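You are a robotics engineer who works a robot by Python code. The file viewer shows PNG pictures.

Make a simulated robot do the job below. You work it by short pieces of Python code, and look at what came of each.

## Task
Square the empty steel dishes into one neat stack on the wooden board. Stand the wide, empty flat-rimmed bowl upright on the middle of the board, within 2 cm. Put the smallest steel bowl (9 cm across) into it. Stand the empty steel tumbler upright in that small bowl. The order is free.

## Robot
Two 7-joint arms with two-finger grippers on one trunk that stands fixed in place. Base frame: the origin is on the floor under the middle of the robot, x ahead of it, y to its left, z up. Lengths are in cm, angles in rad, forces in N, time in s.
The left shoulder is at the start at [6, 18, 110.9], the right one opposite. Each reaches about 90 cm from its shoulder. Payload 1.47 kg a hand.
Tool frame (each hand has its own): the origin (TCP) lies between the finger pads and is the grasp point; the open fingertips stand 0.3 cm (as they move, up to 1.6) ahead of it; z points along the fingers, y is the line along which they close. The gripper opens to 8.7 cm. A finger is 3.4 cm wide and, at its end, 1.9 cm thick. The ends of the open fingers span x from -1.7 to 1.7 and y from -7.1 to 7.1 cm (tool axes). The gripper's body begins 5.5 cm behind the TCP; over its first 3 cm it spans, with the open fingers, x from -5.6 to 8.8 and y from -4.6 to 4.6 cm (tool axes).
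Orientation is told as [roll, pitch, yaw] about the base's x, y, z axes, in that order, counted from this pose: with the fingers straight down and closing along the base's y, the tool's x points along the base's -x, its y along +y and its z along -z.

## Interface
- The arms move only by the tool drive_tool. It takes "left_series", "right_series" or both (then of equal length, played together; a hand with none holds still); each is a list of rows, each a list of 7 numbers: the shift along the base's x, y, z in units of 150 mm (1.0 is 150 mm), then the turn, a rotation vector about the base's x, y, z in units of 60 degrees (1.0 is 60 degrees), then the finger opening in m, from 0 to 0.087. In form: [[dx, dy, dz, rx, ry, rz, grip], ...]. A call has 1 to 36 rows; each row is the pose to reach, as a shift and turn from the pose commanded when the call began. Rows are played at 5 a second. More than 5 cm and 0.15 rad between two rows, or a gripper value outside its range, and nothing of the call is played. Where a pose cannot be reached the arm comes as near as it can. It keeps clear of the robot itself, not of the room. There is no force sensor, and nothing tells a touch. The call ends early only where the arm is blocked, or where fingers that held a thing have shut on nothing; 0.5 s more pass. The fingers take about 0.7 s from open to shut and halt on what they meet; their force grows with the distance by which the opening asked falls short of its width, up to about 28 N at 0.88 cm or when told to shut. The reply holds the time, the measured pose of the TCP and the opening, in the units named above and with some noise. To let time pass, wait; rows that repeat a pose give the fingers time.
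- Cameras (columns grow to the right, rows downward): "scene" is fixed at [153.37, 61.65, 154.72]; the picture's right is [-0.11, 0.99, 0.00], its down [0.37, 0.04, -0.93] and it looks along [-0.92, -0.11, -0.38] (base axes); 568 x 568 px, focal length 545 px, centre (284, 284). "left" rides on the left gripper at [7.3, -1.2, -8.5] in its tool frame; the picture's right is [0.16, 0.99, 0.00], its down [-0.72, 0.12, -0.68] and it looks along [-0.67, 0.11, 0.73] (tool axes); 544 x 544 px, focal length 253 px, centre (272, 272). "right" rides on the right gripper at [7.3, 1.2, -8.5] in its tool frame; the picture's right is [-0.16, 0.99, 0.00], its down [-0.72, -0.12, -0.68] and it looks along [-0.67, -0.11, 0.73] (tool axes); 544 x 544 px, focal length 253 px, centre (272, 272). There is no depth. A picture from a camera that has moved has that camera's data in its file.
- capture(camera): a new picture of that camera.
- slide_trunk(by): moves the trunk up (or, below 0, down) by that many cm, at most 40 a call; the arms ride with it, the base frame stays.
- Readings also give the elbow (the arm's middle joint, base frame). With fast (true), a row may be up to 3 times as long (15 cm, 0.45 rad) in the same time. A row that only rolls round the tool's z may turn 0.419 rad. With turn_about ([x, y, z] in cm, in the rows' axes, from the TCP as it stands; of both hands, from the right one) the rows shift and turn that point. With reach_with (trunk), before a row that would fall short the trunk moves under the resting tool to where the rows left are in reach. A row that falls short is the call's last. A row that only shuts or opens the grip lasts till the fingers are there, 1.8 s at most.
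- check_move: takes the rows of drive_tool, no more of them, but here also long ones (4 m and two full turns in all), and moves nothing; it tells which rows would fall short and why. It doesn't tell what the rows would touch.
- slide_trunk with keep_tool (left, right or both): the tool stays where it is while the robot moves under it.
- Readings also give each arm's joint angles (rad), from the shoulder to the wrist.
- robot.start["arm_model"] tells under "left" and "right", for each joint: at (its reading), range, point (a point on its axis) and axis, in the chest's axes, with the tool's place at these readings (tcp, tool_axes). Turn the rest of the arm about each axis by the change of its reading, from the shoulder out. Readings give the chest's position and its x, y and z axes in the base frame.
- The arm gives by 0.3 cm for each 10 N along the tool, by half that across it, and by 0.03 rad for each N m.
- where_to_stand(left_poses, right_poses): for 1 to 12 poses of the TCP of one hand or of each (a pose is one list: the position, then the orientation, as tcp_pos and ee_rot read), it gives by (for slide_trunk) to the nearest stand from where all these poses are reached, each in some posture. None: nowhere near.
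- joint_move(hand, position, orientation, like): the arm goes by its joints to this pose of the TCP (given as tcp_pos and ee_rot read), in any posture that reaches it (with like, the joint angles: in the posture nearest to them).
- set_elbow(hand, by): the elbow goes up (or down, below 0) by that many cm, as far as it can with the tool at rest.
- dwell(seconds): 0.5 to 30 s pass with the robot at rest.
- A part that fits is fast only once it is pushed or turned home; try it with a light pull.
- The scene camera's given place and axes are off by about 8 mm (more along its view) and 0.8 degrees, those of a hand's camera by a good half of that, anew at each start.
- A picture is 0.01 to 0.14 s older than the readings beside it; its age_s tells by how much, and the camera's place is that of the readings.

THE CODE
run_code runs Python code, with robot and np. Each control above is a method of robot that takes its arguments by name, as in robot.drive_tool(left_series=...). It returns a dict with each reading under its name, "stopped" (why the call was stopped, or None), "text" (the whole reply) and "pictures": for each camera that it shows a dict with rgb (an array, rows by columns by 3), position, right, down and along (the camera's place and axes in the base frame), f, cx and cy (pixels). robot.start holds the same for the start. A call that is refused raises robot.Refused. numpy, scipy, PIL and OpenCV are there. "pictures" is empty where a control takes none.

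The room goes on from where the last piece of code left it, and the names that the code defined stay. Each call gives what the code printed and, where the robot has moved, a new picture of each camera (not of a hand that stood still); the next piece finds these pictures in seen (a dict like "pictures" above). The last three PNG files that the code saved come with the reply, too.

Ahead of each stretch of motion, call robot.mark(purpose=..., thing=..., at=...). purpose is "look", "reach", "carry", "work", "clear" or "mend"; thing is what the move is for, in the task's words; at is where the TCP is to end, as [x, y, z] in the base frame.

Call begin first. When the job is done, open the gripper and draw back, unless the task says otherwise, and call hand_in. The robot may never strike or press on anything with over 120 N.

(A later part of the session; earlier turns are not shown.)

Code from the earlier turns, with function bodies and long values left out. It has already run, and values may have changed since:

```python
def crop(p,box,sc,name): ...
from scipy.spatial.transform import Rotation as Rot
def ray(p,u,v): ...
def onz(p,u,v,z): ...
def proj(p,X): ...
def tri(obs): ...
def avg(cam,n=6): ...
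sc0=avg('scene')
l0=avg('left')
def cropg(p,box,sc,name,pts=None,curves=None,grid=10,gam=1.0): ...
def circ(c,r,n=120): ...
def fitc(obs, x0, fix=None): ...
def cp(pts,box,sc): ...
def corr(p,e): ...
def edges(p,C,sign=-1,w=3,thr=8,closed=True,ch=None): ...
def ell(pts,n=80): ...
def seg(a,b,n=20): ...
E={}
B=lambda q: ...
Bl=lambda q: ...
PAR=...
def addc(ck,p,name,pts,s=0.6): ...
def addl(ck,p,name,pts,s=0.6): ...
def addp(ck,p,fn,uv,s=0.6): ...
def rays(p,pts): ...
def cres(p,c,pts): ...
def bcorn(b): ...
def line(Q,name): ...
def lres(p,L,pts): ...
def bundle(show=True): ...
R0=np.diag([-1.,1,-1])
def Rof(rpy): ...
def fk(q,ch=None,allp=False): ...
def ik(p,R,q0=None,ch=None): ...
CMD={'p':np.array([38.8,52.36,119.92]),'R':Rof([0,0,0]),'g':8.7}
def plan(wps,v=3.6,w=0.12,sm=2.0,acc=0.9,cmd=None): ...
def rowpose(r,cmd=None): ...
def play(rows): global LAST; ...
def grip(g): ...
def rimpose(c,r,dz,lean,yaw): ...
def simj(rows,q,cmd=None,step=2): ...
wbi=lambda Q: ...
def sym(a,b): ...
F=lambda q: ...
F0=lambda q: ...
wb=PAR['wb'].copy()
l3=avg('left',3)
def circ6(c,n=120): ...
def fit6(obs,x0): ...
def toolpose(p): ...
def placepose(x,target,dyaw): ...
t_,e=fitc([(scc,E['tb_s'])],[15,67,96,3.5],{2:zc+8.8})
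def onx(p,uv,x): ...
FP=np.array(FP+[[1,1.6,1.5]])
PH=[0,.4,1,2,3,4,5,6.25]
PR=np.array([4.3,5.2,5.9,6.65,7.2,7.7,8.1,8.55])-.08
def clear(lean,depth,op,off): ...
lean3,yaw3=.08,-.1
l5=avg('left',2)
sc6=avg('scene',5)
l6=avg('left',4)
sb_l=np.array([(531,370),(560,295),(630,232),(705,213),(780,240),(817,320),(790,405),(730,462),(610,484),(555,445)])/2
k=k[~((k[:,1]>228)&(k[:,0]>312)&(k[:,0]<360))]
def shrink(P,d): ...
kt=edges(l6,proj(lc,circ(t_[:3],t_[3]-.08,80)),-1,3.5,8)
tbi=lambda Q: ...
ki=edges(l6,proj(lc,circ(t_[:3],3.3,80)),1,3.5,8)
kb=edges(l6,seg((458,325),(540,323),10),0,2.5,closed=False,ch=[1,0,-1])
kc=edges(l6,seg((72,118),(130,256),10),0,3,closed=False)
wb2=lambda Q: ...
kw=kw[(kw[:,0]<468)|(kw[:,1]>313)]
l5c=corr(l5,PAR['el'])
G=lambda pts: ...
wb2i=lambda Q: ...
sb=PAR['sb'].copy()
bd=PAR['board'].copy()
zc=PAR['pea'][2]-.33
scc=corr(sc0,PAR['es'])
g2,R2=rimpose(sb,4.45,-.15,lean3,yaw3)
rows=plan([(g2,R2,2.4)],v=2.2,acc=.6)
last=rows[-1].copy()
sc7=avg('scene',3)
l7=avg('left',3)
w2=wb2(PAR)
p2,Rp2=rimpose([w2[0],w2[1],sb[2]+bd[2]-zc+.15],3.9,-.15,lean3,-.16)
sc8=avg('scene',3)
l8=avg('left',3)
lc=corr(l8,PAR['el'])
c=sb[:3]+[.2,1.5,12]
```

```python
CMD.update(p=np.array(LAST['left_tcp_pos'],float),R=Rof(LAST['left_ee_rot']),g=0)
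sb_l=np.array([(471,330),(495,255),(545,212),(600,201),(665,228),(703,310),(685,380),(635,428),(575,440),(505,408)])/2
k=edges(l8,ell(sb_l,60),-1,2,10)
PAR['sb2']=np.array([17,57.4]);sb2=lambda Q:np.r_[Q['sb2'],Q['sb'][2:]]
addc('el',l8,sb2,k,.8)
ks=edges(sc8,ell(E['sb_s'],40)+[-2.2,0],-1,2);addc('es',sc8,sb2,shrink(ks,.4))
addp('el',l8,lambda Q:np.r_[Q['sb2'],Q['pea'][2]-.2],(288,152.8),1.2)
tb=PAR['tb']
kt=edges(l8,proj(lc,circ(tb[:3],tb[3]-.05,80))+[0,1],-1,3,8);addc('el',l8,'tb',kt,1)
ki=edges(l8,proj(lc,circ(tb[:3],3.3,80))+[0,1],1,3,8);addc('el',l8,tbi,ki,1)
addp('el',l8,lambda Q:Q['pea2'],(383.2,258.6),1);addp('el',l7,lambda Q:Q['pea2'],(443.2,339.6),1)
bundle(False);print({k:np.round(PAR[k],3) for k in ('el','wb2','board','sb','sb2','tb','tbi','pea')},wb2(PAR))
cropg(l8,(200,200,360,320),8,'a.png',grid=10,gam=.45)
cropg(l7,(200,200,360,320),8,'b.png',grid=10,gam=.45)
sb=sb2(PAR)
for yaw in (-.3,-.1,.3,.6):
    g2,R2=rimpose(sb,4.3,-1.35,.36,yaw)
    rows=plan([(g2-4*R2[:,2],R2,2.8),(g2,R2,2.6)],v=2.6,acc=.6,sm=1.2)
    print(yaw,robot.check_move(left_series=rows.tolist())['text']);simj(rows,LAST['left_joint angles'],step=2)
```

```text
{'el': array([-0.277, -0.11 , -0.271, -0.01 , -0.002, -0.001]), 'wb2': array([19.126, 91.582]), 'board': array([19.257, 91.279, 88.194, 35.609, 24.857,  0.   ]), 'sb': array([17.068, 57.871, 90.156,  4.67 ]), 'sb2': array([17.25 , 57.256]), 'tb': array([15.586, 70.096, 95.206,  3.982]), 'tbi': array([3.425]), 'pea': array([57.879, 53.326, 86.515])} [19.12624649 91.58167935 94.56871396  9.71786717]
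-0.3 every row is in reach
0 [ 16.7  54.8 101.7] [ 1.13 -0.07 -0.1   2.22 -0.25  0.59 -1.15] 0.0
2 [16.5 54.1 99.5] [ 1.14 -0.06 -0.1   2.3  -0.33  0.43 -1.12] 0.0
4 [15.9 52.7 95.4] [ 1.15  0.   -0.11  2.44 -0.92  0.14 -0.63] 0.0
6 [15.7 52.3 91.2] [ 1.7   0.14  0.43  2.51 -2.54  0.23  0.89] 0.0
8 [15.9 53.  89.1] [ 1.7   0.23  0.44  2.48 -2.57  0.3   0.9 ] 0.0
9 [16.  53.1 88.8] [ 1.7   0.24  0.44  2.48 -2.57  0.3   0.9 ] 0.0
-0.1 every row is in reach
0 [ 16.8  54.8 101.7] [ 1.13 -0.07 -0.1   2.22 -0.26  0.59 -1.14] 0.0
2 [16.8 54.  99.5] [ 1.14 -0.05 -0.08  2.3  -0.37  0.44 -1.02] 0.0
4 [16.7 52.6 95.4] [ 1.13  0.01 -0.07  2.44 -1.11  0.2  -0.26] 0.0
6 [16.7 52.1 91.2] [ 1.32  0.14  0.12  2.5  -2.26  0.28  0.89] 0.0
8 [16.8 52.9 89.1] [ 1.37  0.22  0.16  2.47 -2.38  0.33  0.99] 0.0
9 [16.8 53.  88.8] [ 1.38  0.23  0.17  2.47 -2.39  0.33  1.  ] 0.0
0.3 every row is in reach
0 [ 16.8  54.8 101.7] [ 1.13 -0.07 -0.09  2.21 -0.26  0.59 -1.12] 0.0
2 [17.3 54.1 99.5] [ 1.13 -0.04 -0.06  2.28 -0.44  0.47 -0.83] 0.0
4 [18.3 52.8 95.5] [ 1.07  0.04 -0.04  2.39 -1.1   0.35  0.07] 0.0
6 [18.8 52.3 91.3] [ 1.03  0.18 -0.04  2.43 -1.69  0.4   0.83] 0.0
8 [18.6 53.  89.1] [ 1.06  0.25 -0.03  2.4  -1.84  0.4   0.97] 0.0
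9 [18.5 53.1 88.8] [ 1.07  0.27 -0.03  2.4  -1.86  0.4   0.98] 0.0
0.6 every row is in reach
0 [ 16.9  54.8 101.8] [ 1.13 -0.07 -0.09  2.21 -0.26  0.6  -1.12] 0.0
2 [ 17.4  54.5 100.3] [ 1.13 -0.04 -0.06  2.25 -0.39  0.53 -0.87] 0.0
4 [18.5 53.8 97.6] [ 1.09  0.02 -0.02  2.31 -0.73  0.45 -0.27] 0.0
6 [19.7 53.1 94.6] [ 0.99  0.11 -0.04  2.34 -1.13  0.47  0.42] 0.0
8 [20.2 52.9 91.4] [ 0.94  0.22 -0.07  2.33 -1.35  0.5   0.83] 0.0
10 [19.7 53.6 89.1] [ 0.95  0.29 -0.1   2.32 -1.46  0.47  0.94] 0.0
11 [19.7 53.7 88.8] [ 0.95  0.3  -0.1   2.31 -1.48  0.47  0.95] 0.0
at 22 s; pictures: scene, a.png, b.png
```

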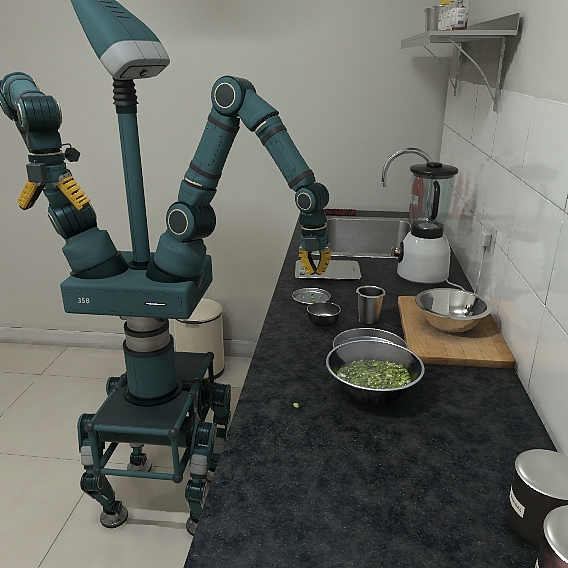

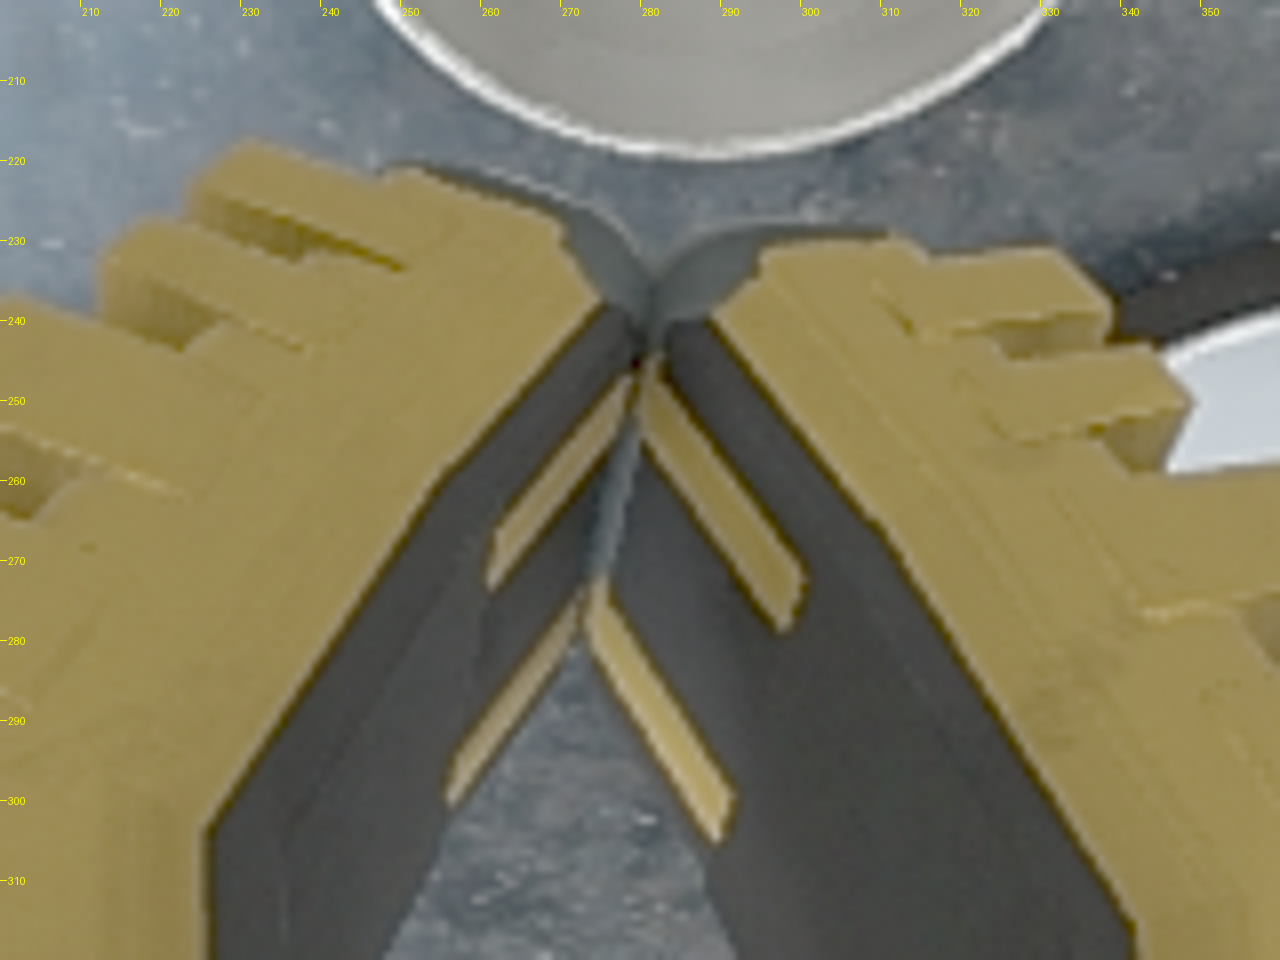

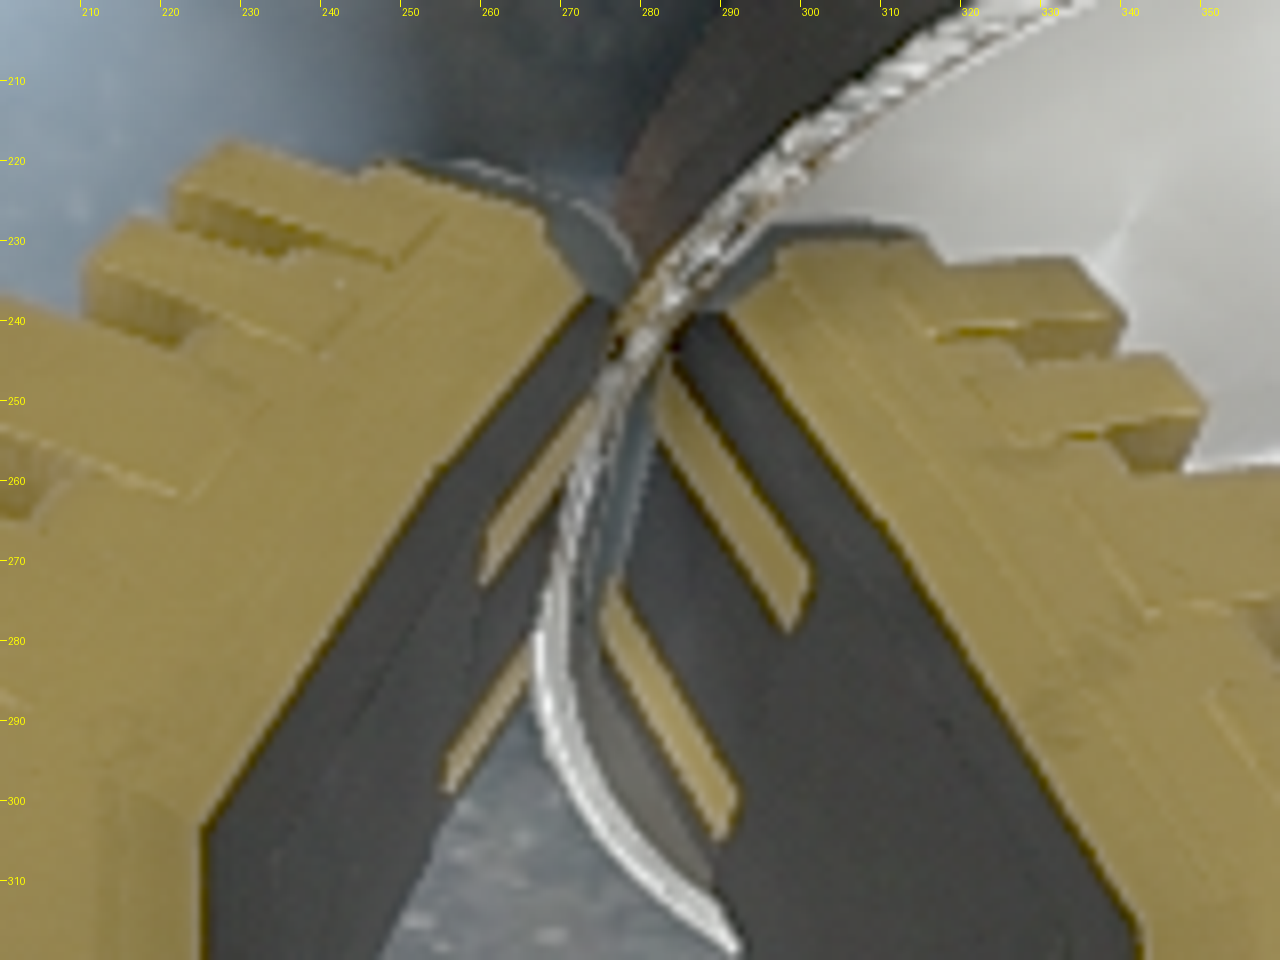

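```python
scc=corr(sc0,PAR['es']);bd=PAR['board'].copy();zc=PAR['pea'][2]-.33
lean3,yaw3=.42,.35
g2,R2=rimpose(sb,4.15,-1.65,lean3,yaw3)
rows=plan([(g2-4.6*R2[:,2],R2,3.0),(g2,R2,2.6)],v=2.2,w=.1,acc=.6,sm=1.0)
last=rows[-1].copy();last[6]=0
rows=np.r_[rows,[last]]
ck=robot.check_move(left_series=rows.tolist())['text'];print(ck);simj(rows,LAST['left_joint angles'],step=2)
assert 'every row' in ck
robot.mark(purpose='mend',thing='smallest steel bowl',at=g2.tolist())
r=play(rows)
sc9=avg('scene',3); l9=avg('left',3)
lc=corr(l9,PAR['el'])
cropg(l9,(100,100,544,450),2.5,'a.png',grid=20,gam=.7,curves=[proj(lc,circ(sb[:3],sb[3],100))])
cropg(sc9,(270,260,390,340),10,'b.png',gam=.7,curves=[proj(scc,circ(sb[:3],sb[3],40))])
```

```text
every row is in reach
0 [ 16.8  54.8 101.7] [ 1.13 -0.07 -0.09  2.21 -0.26  0.6  -1.12] 0.0
2 [ 17.3  54.2 100.1] [ 1.13 -0.05 -0.06  2.27 -0.42  0.49 -0.87] 0.0
4 [18.1 53.2 97.1] [ 1.11  0.   -0.01  2.37 -0.91  0.38 -0.18] 0.0
6 [18.9 52.1 94.1] [ 1.04  0.1   0.01  2.43 -1.51  0.44  0.64] 0.0
8 [19.  52.4 90.8] [ 1.05  0.22  0.01  2.43 -1.79  0.5   1.01] 0.0
10 [18.7 53.2 88.8] [ 1.07  0.28  0.01  2.41 -1.9   0.5   1.1 ] 0.0
12 [18.7 53.4 88.5] [ 1.08  0.29  0.01  2.4  -1.91  0.5   1.11] 0.0
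time: 25.2
left_tcp_pos: [18.66, 53.43, 88.53]
left_ee_rot: [0.418, 0.002, 0.352]
left_width: 0.0
left_joint angles: [1.073, 0.295, 0.005, 2.4, -1.904, 0.494, 1.105]
left_elbow: [12.7, 41.38, 138.44]
right_tcp_pos: [46.44, 0.14, 124.54]
right_ee_rot: [-0.001, 0.001, 0.0]
right_width: 8.69
right_joint angles: [-0.649, 0.367, -0.052, 1.555, -0.272, 1.429, 0.665]
right_elbow: [19.39, -19.8, 144.97]
left joints allow a turn about the tool's z of: [5.236, -1.92]
trunk travel left (down, up): [-10.9, 12.1]
chest position: [3.07, -0.02, 110.93]
chest axes: [[1.0, 0.0, 0.0], [0.0, 1.0, 0.0002], [0.0, -0.0002, 1.0]]
cmd [18.67 53.36 88.51] [0.42 0.   0.35] stopped None
at 25 s; pictures: scene, left, a.png, b.png
```

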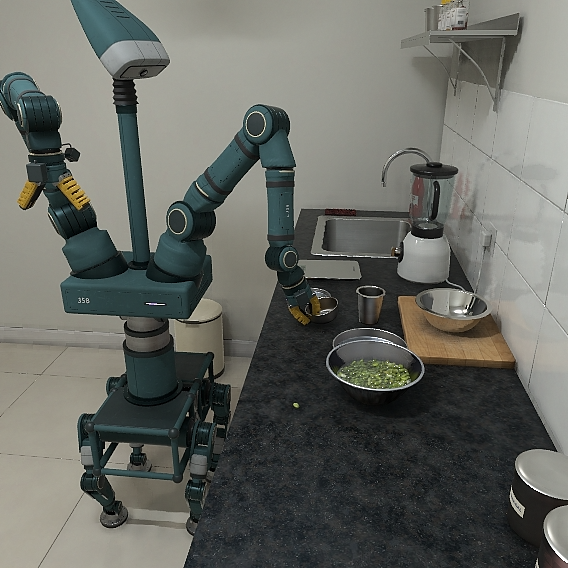

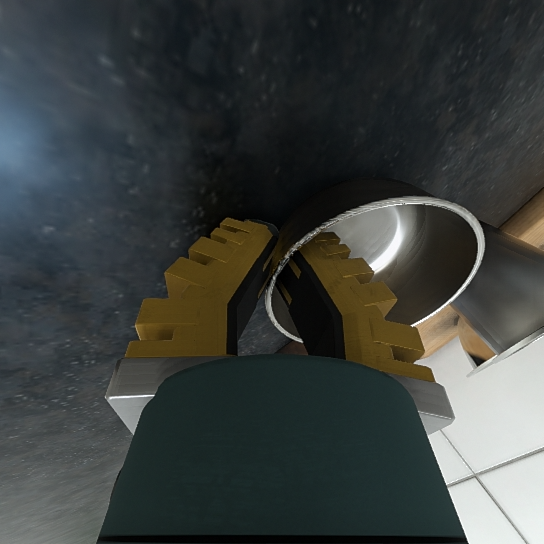

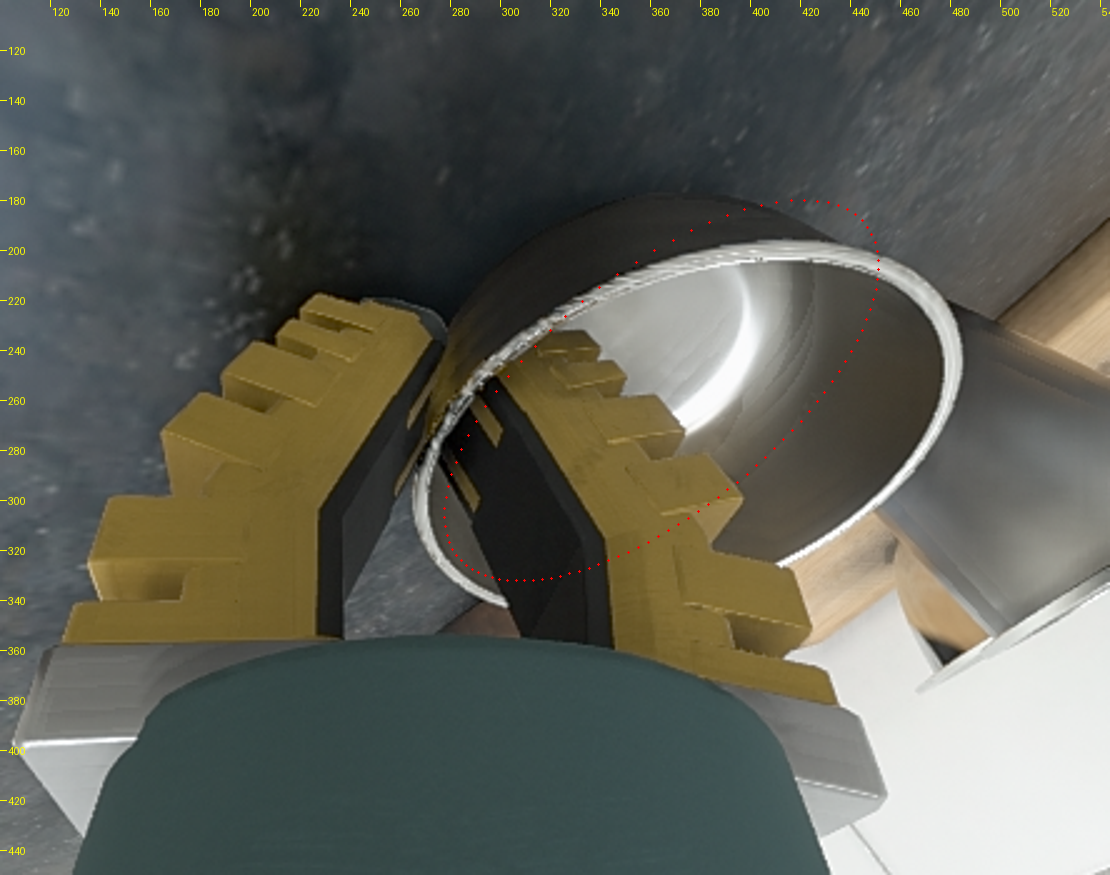

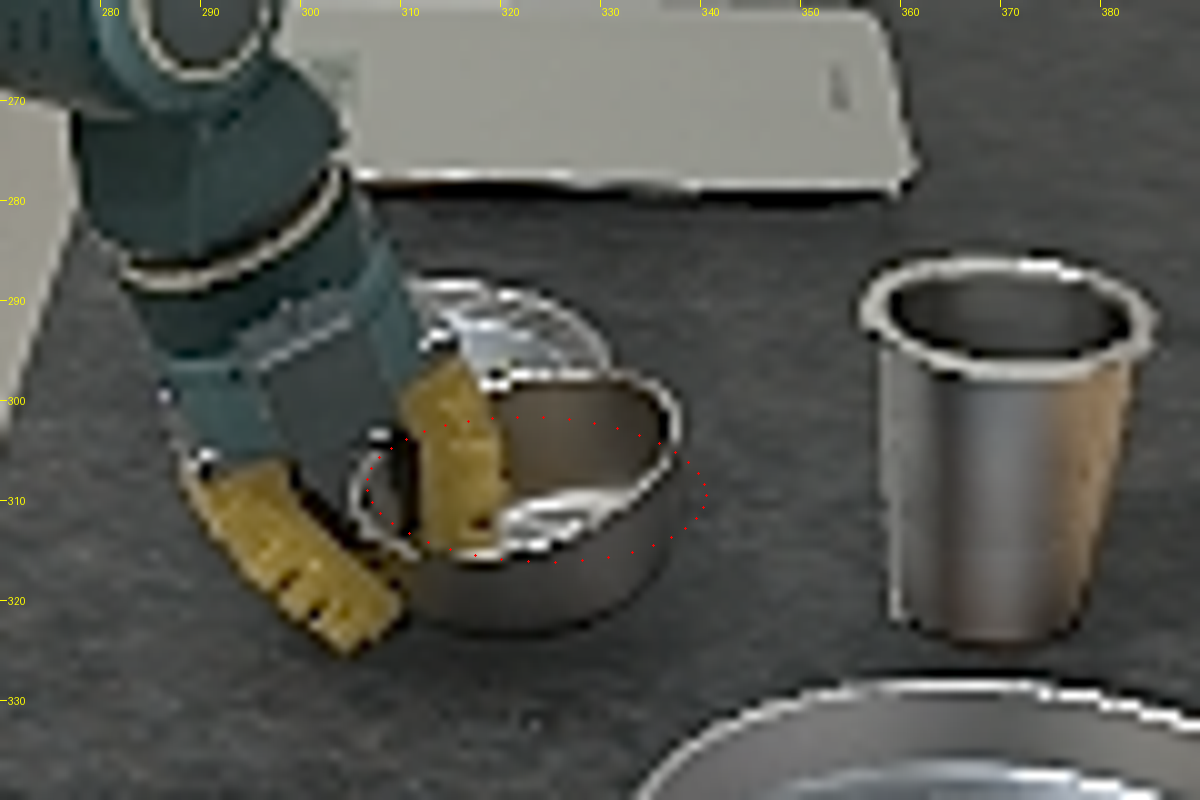

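```python
H=lambda pts:cp(pts,(100,100),2.5)
o_l=H([(413,500),(440,420),(500,350),(600,282),(700,250),(800,240),(900,264),(962,350),(935,450),(870,515),(790,566),(500,607),(435,565)])
o_s=cp([(349,505),(580,369),(640,375),(684,420),(640,492),(570,535),(480,560),(400,555)],(270,260),10)
x,e=fit6([(lc,sb[3],o_l,1),(scc,sb[3],o_s,.7)],np.r_[sb[:3]+[0,-.5,.8],0,-.25]);print(x,e)
tp,tR=toolpose(l9);n=np.array([x[3],x[4],1.]);n/=np.linalg.norm(n)
print('in tool',tR.T@(x[:3]-tp),tR.T@n)
pa,Ra=placepose(x,sb[:3]+[0,-.2,3.2],-.1);print(pa,Rot.from_matrix(Ra@R0).as_euler('xyz'))
robot.mark(purpose='carry',thing='smallest steel bowl',at=[18.6,88.0,91.3])
r=play(plan([(pa,Ra,0)],v=1.8,w=.09,acc=.5))
sc10=avg('scene',3); l10=avg('left',3)
lc=corr(l10,PAR['el']);c=sb[:3]+[0,-.2,3.2]
cropg(l10,(100,100,544,450),2.5,'a.png',grid=20,gam=.7,curves=[proj(lc,circ(c,sb[3],100))])
cropg(sc10,(270,260,390,340),10,'b.png',gam=.7,curves=[proj(scc,circ(c,sb[3],40))])
```

```text
[17.51211995 56.62200008 91.28271333  0.10881959 -0.31650426] 0.8957084626667494
in tool [-0.12495408  4.13603932 -1.05051118] [ 0.00792344  0.09762568 -0.99519166]
[18.23808242 53.01646354 91.79880357] [0.10266819 0.00588054 0.24905905]
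time: 26.9
left_tcp_pos: [18.39, 53.13, 91.77]
left_ee_rot: [0.103, 0.002, 0.254]
left_width: 0.0
left_joint angles: [1.328, 0.171, 0.161, 2.299, -0.714, 0.344, -0.279]
left_elbow: [9.05, 38.93, 140.86]
right_tcp_pos: [46.44, 0.16, 124.54]
right_ee_rot: [-0.001, 0.001, 0.0]
right_width: 8.69
right_joint angles: [-0.648, 0.367, -0.052, 1.555, -0.272, 1.428, 0.665]
right_elbow: [19.39, -19.8, 144.97]
left joints allow a turn about the tool's z of: [3.142, -5.061]
trunk travel left (down, up): [-10.9, 12.1]
chest position: [3.07, 0.01, 110.93]
chest axes: [[1.0, 0.0, 0.0], [0.0, 1.0, -0.0001], [0.0, 0.0001, 1.0]]
cmd [18.24 53.02 91.8 ] [0.103 0.006 0.249] stopped None
at 27 s; pictures: scene, left, a.png, b.png
```

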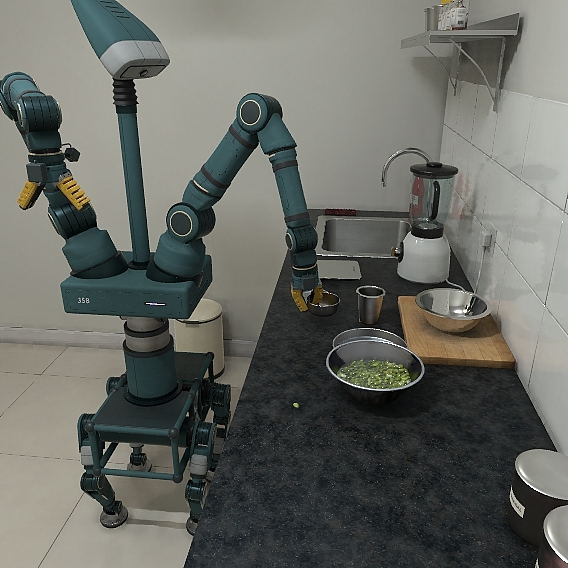

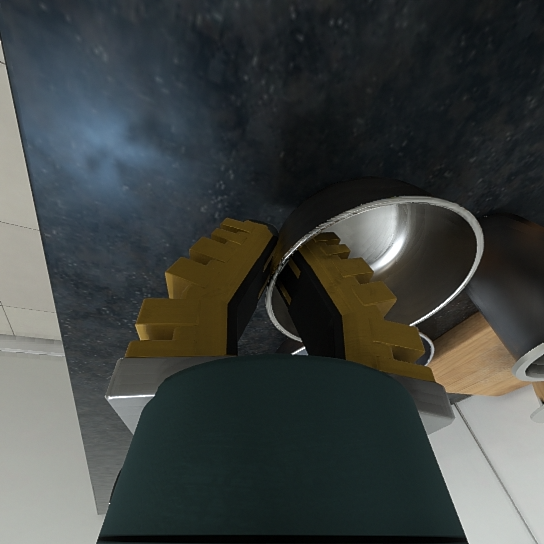

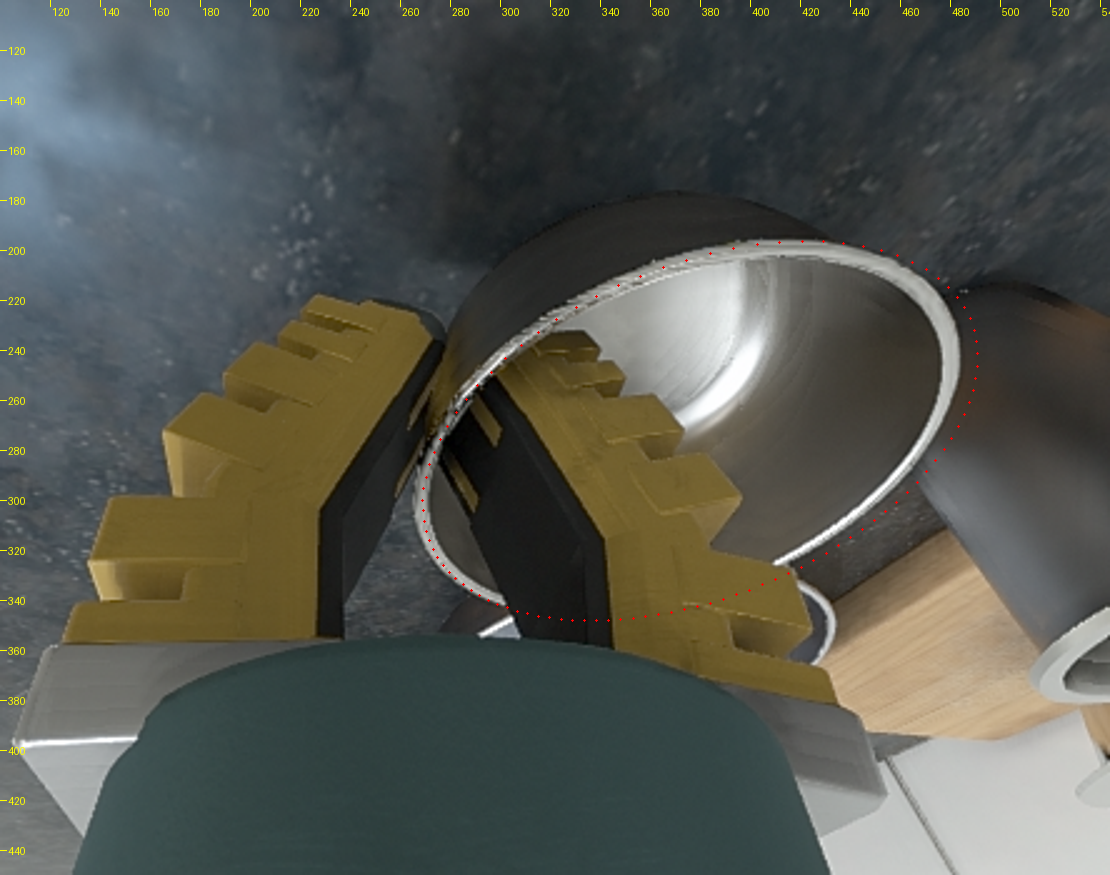

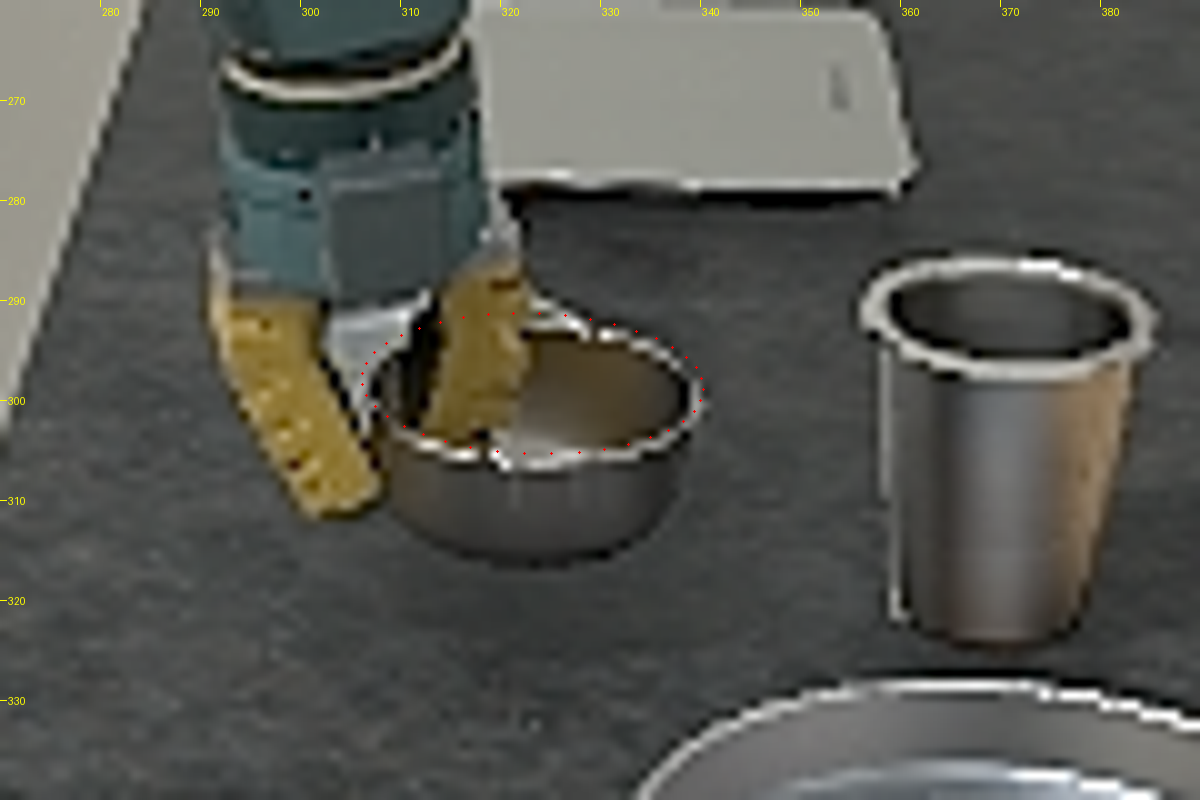

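```python
def clear2(lean,hT,rT,op):
    y=FP[:,1]+op/2*np.clip((FP[:,2]+6)/6,0,1.1);z=FP[:,2]
    rr=rT+y*np.cos(lean)-z*np.sin(lean);h=hT-y*np.sin(lean)-z*np.cos(lean)
    rr=np.hypot(rr,FP[:,0]);m=h<6.6
    return np.round((np.interp(h,PH,PR)-rr)[m].min(),2)
for lean in (.06,.1,.14): print(lean,[(off,op,float(clear2(lean,2.65,4.05-off,op))) for off in (0,.6) for op in (0,1.2)])
w2=wb2(PAR)
pb,Rb=rimpose([w2[0],w2[1],98.3],3.75,0,.17,-.15)
rows=plan([(CMD['p']+[0,.3,9.],Rof([.11,0,.15]),0),(np.array([18.4,76,100.6]),Rof([.14,0,-.08]),0),(pb,Rb,0)],v=2.8,acc=.5,sm=1.5)
ck=robot.check_move(left_series=rows.tolist())['text'];print(ck);simj(rows,LAST['left_joint angles'],step=2)
for lean in (.08,.1,.12):
    pf,Rf=rimpose([w2[0],w2[1],bd[2]+2.65],3.4,0,lean,-.15)
    print(lean,robot.check_move(left_series=plan([(pb,Rb,0),(pf,Rf,0)]).tolist())['text'])
assert 'every row' in ck
robot.mark(purpose='carry',thing='smallest steel bowl',at=pf.tolist())
r=play(rows)
sc11=avg('scene',4); l11=avg('left',3)
lc=corr(l11,PAR['el'])
cropg(l11,(0,0,544,544),2,'a.png',grid=20,gam=.8,curves=[proj(lc,circ(w2[:3],w2[3],200)),proj(lc,circ(w2[:3],PAR['wbi'][0],200))])
cropg(sc11,(385,230,525,370),8,'b.png',gam=.7)
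```

```text
0.06 [(0, 0, -0.32), (0, 1.2, -0.99), (0.6, 0, 0.27), (0.6, 1.2, -0.4)]
0.1 [(0, 0, -0.34), (0, 1.2, -1.04), (0.6, 0, 0.24), (0.6, 1.2, -0.45)]
0.14 [(0, 0, -0.49), (0, 1.2, -1.07), (0.6, 0, 0.11), (0.6, 1.2, -0.48)]
every row is in reach
0 [18.2 53.  92.1] [ 1.34  0.16  0.17  2.3  -0.69  0.35 -0.31] 0.0
2 [18.2 53.1 94.3] [ 1.37  0.1   0.2   2.3  -0.59  0.4  -0.44] 0.0
4 [18.2 53.3 98.4] [ 1.37 -0.01  0.21  2.28 -0.42  0.49 -0.64] 0.0
6 [ 18.3  56.5 100.8] [ 1.38 -0.01  0.19  2.17 -0.33  0.58 -0.83] 0.0
8 [ 18.3  62.  100.7] [ 1.41  0.09  0.18  1.99 -0.3   0.63 -0.97] 0.0
10 [ 18.3  67.6 100.7] [ 1.44  0.2   0.19  1.79 -0.27  0.7  -1.09] 0.0
12 [ 18.4  73.2 100.6] [ 1.47  0.32  0.2   1.58 -0.26  0.79 -1.21] 0.0
14 [ 18.4  78.7 100.1] [ 1.48  0.46  0.21  1.33 -0.26  0.89 -1.3 ] 0.0
16 [18.5 83.7 99.1] [ 1.48  0.62  0.22  1.06 -0.27  0.99 -1.37] 0.0
18 [18.5 86.7 98.5] [ 1.46  0.74  0.22  0.83 -0.27  1.08 -1.42] 0.0
20 [18.6 87.9 98.3] [ 1.46  0.79  0.22  0.73 -0.27  1.13 -1.44] 0.0
0.08 every row is in reach
0.1 every row is in reach
0.12 every row is in reach
time: 31.6
left_tcp_pos: [18.78, 88.01, 98.28]
left_ee_rot: [0.169, 0.004, -0.149]
left_width: 0.0
left_joint angles: [1.456, 0.794, 0.225, 0.721, -0.281, 1.133, -1.438]
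left_elbow: [9.89, 52.41, 122.76]
right_tcp_pos: [46.45, 0.18, 124.54]
right_ee_rot: [-0.001, 0.001, 0.0]
right_width: 8.69
right_joint angles: [-0.649, 0.367, -0.052, 1.555, -0.272, 1.429, 0.665]
right_elbow: [19.39, -19.8, 144.97]
left joints allow a turn about the tool's z of: [1.745, -4.712]
trunk travel left (down, up): [-10.9, 12.1]
chest position: [3.08, 0.02, 110.91]
chest axes: [[1.0, 0.0, -0.0001], [0.0, 1.0, -0.0002], [0.0001, 0.0002, 1.0]]
cmd [18.57 87.87 98.3 ] [ 0.17  0.   -0.15] stopped None
at 32 s; pictures: scene, left, a.png, b.png
```

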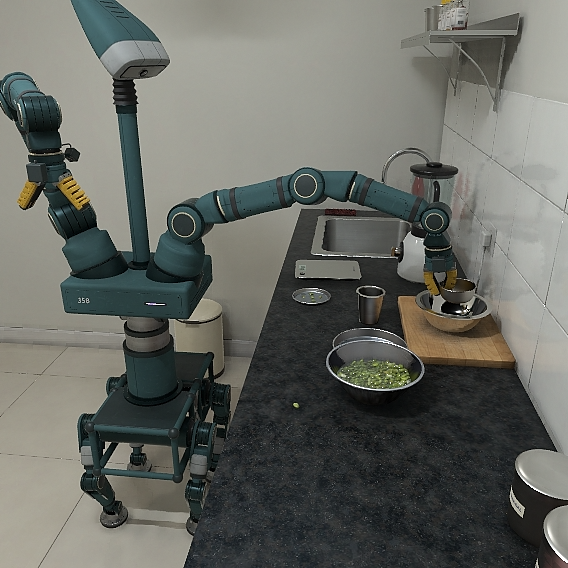

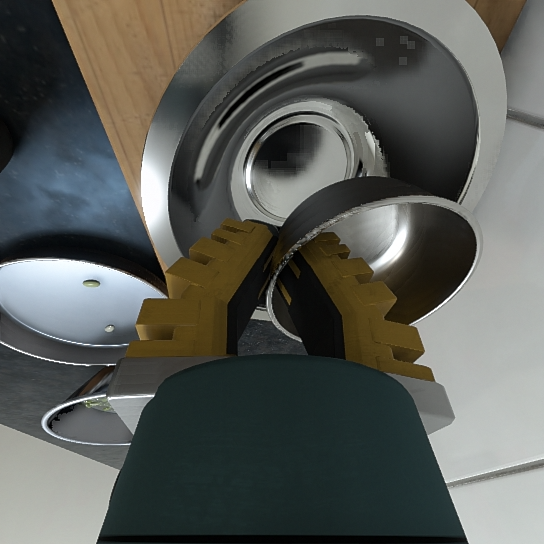

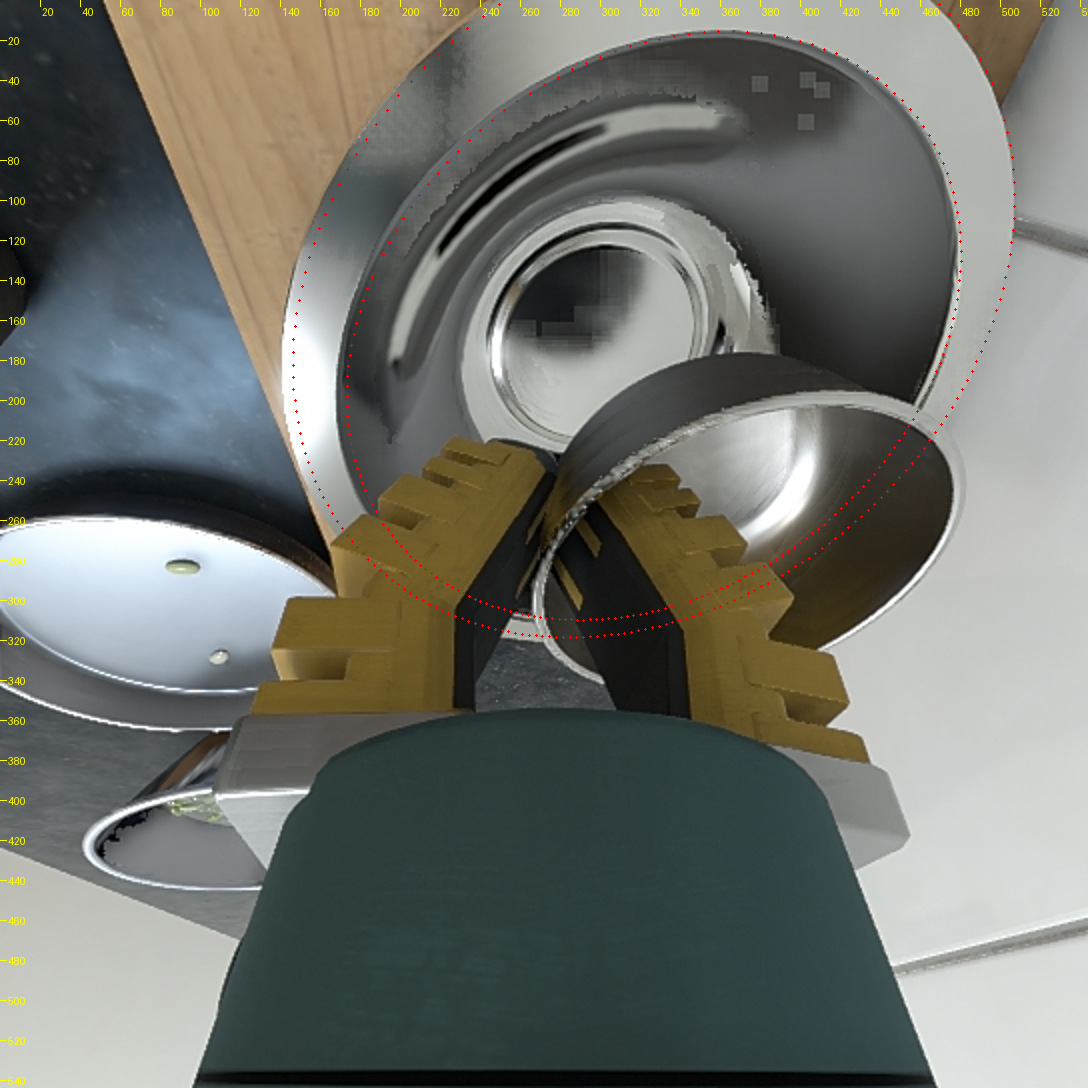

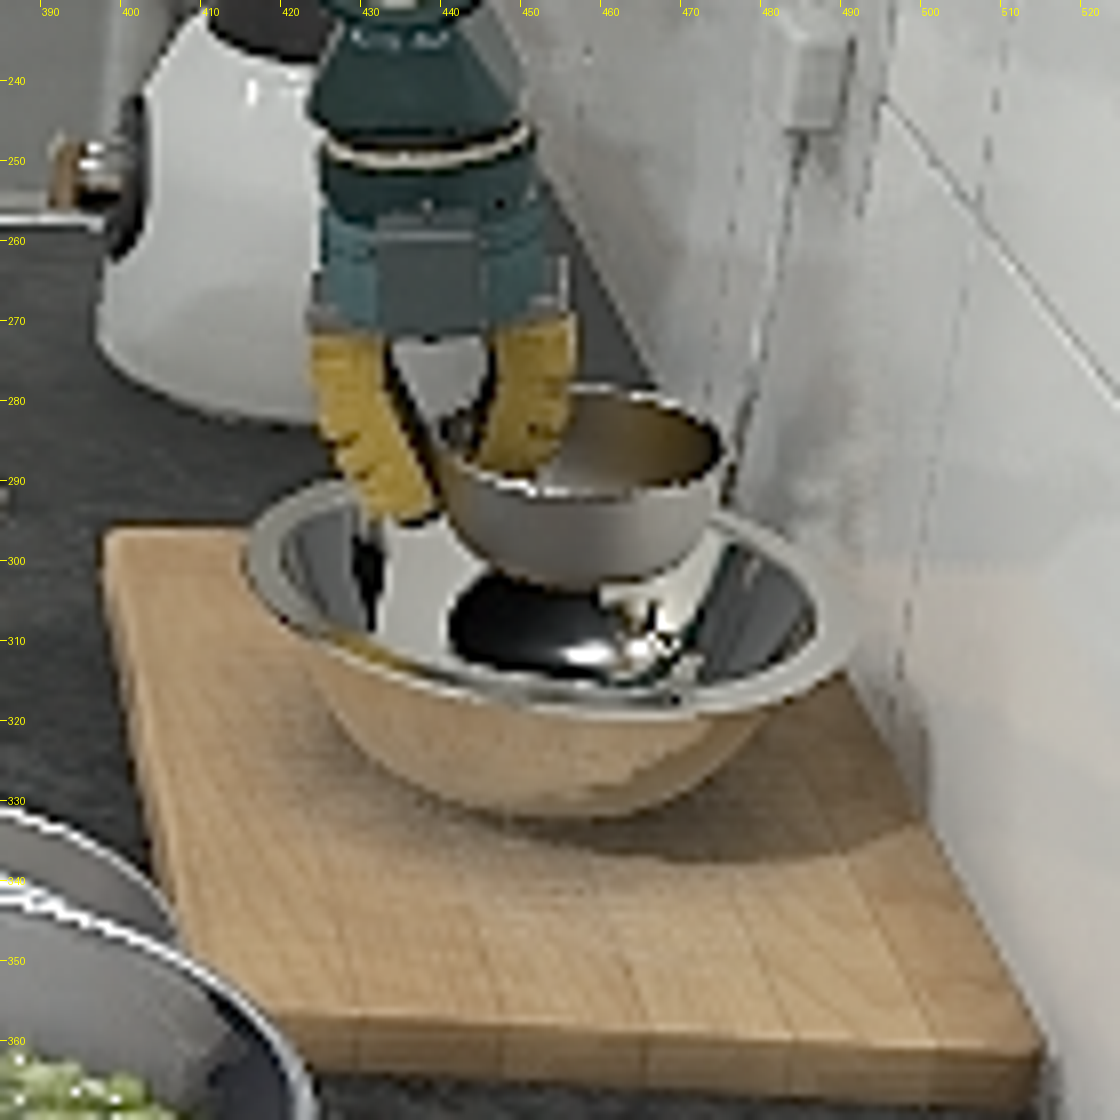

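```python
wo=np.array([(478,0),(400,78),(325,190),(287,310),(281,390),(295,460),(325,520),(948,3),(995,95),(1014,200),(1003,300),(965,398),(515,638)])/2
wi=np.array([(720,32),(600,58),(385,242),(345,330),(338,420),(362,505),(830,55),(915,130),(957,240),(945,345)])/2
xw,e=fit6([(lc,9.7,wo,1),(lc,PAR['wbi'][0],wi,1.5)],np.r_[w2[:3],0,0]);print('wide',xw,e)
xw0,e=fitc([(lc,wo)],w2,{2:w2[2]});print(xw0,e)
o_l=np.array([(533,600),(560,530),(620,462),(720,408),(830,391),(915,410),(966,485),(935,560),(880,615),(825,648),(595,683),(550,650)])/2
o_s=cp([(440,432),(600,383),(680,402),(729,450),(680,487),(590,496),(510,485)],(385,230),8)
x,e=fit6([(lc,sb[3],o_l,1),(scc,sb[3],o_s,.7)],[19.3,92,99.9,0,-.07]);print('small',x,e)
tp,tR=toolpose(l11);print(tp,tR.T@(x[:3]-tp))
u=np.array([np.sin(.15),np.cos(.15)])
hs=sb[2]-zc
pf,Rf=placepose(x,np.r_[xw0[:2]+.5*u,bd[2]+.15+hs],0);print(hs,pf,Rot.from_matrix(Rf@R0).as_euler('xyz'))
rows=plan([(pf,Rf,0)],v=1.8,acc=.4)
print(robot.check_move(left_series=rows.tolist())['text']);simj(rows,LAST['left_joint angles'],step=2)
```

```text
wide [19.13176657 91.32589889 94.80759272  0.00047886 -0.00932119] 1.61839921299412
[19.24 91.49 94.57  9.92] 1.35
small [19.3876615  91.81210174 99.95015444 -0.00873071 -0.04843375] 0.8633473771150753
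[18.65283171 87.93526114 98.32787782] [-0.13917656  4.16002885 -0.9361833 ]
3.9704794923246993 [18.47938899 87.9710577  90.86433801] [ 0.12086484  0.00139257 -0.15003422]
every row is in reach
0 [18.6 87.9 98.1] [ 1.46  0.8   0.23  0.73 -0.28  1.13 -1.44] 0.0
2 [18.5 87.9 96.6] [ 1.46  0.82  0.23  0.72 -0.28  1.12 -1.44] 0.0
4 [18.5 87.9 93.8] [ 1.46  0.88  0.22  0.69 -0.28  1.11 -1.44] 0.0
6 [18.5 88.  91.6] [ 1.45  0.92  0.22  0.65 -0.28  1.11 -1.45] 0.0
8 [18.5 88.  90.9] [ 1.45  0.94  0.22  0.64 -0.28  1.12 -1.45] 0.0
at 32 s; pictures: scene
```

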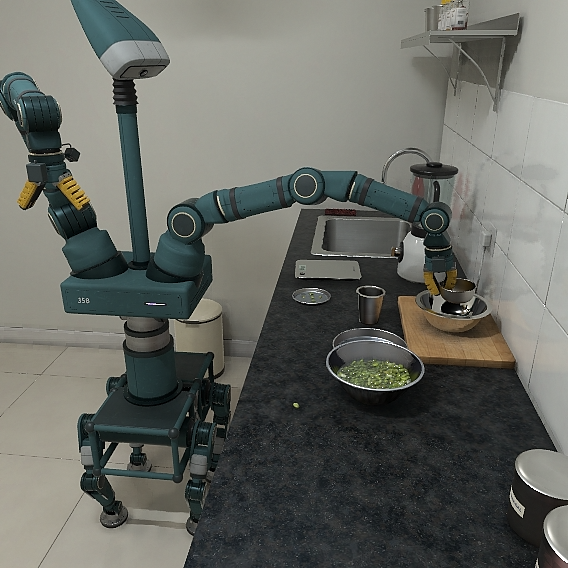

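```python
pf=pf+[-.05,-.05,.05];Rf=Rof([.11,0,-.15])
robot.mark(purpose='carry',thing='smallest steel bowl',at=pf.tolist())
r=play(plan([(pf,Rf,0)],v=1.8,acc=.4))
sc12=avg('scene',4); l12=avg('left',3)
lc=corr(l12,PAR['el'])
cropg(l12,(0,0,544,544),2,'a.png',grid=20,gam=.8,curves=[proj(lc,circ(xw[:3],9.7,200)[np.abs(np.arange(200)-100)>25]),proj(lc,circ(xw[:3],PAR['wbi'][0],200)[np.abs(np.arange(200)-100)>15])],pts=o_l)
cropg(sc12,(385,230,525,370),8,'b.png',gam=.7,curves=[kw])
```

```text
time: 33.7
left_tcp_pos: [18.46, 87.88, 91.07]
left_ee_rot: [0.11, -0.004, -0.153]
left_width: 0.0
left_joint angles: [1.45, 0.948, 0.218, 0.616, -0.274, 1.14, -1.459]
left_elbow: [10.85, 53.56, 117.66]
right_tcp_pos: [46.43, 0.13, 124.54]
right_ee_rot: [-0.001, 0.001, 0.0]
right_width: 8.69
right_joint angles: [-0.649, 0.367, -0.052, 1.555, -0.272, 1.429, 0.665]
right_elbow: [19.39, -19.8, 144.97]
left joints allow a turn about the tool's z of: [1.571, -4.712]
trunk travel left (down, up): [-10.9, 12.1]
chest position: [3.06, -0.02, 110.92]
chest axes: [[1.0, 0.0, 0.0001], [0.0, 1.0, 0.0002], [-0.0001, -0.0002, 1.0]]
cmd [18.43 87.92 90.91] [ 0.11  0.   -0.15] stopped None
at 34 s; pictures: scene, left, a.png, b.png
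```

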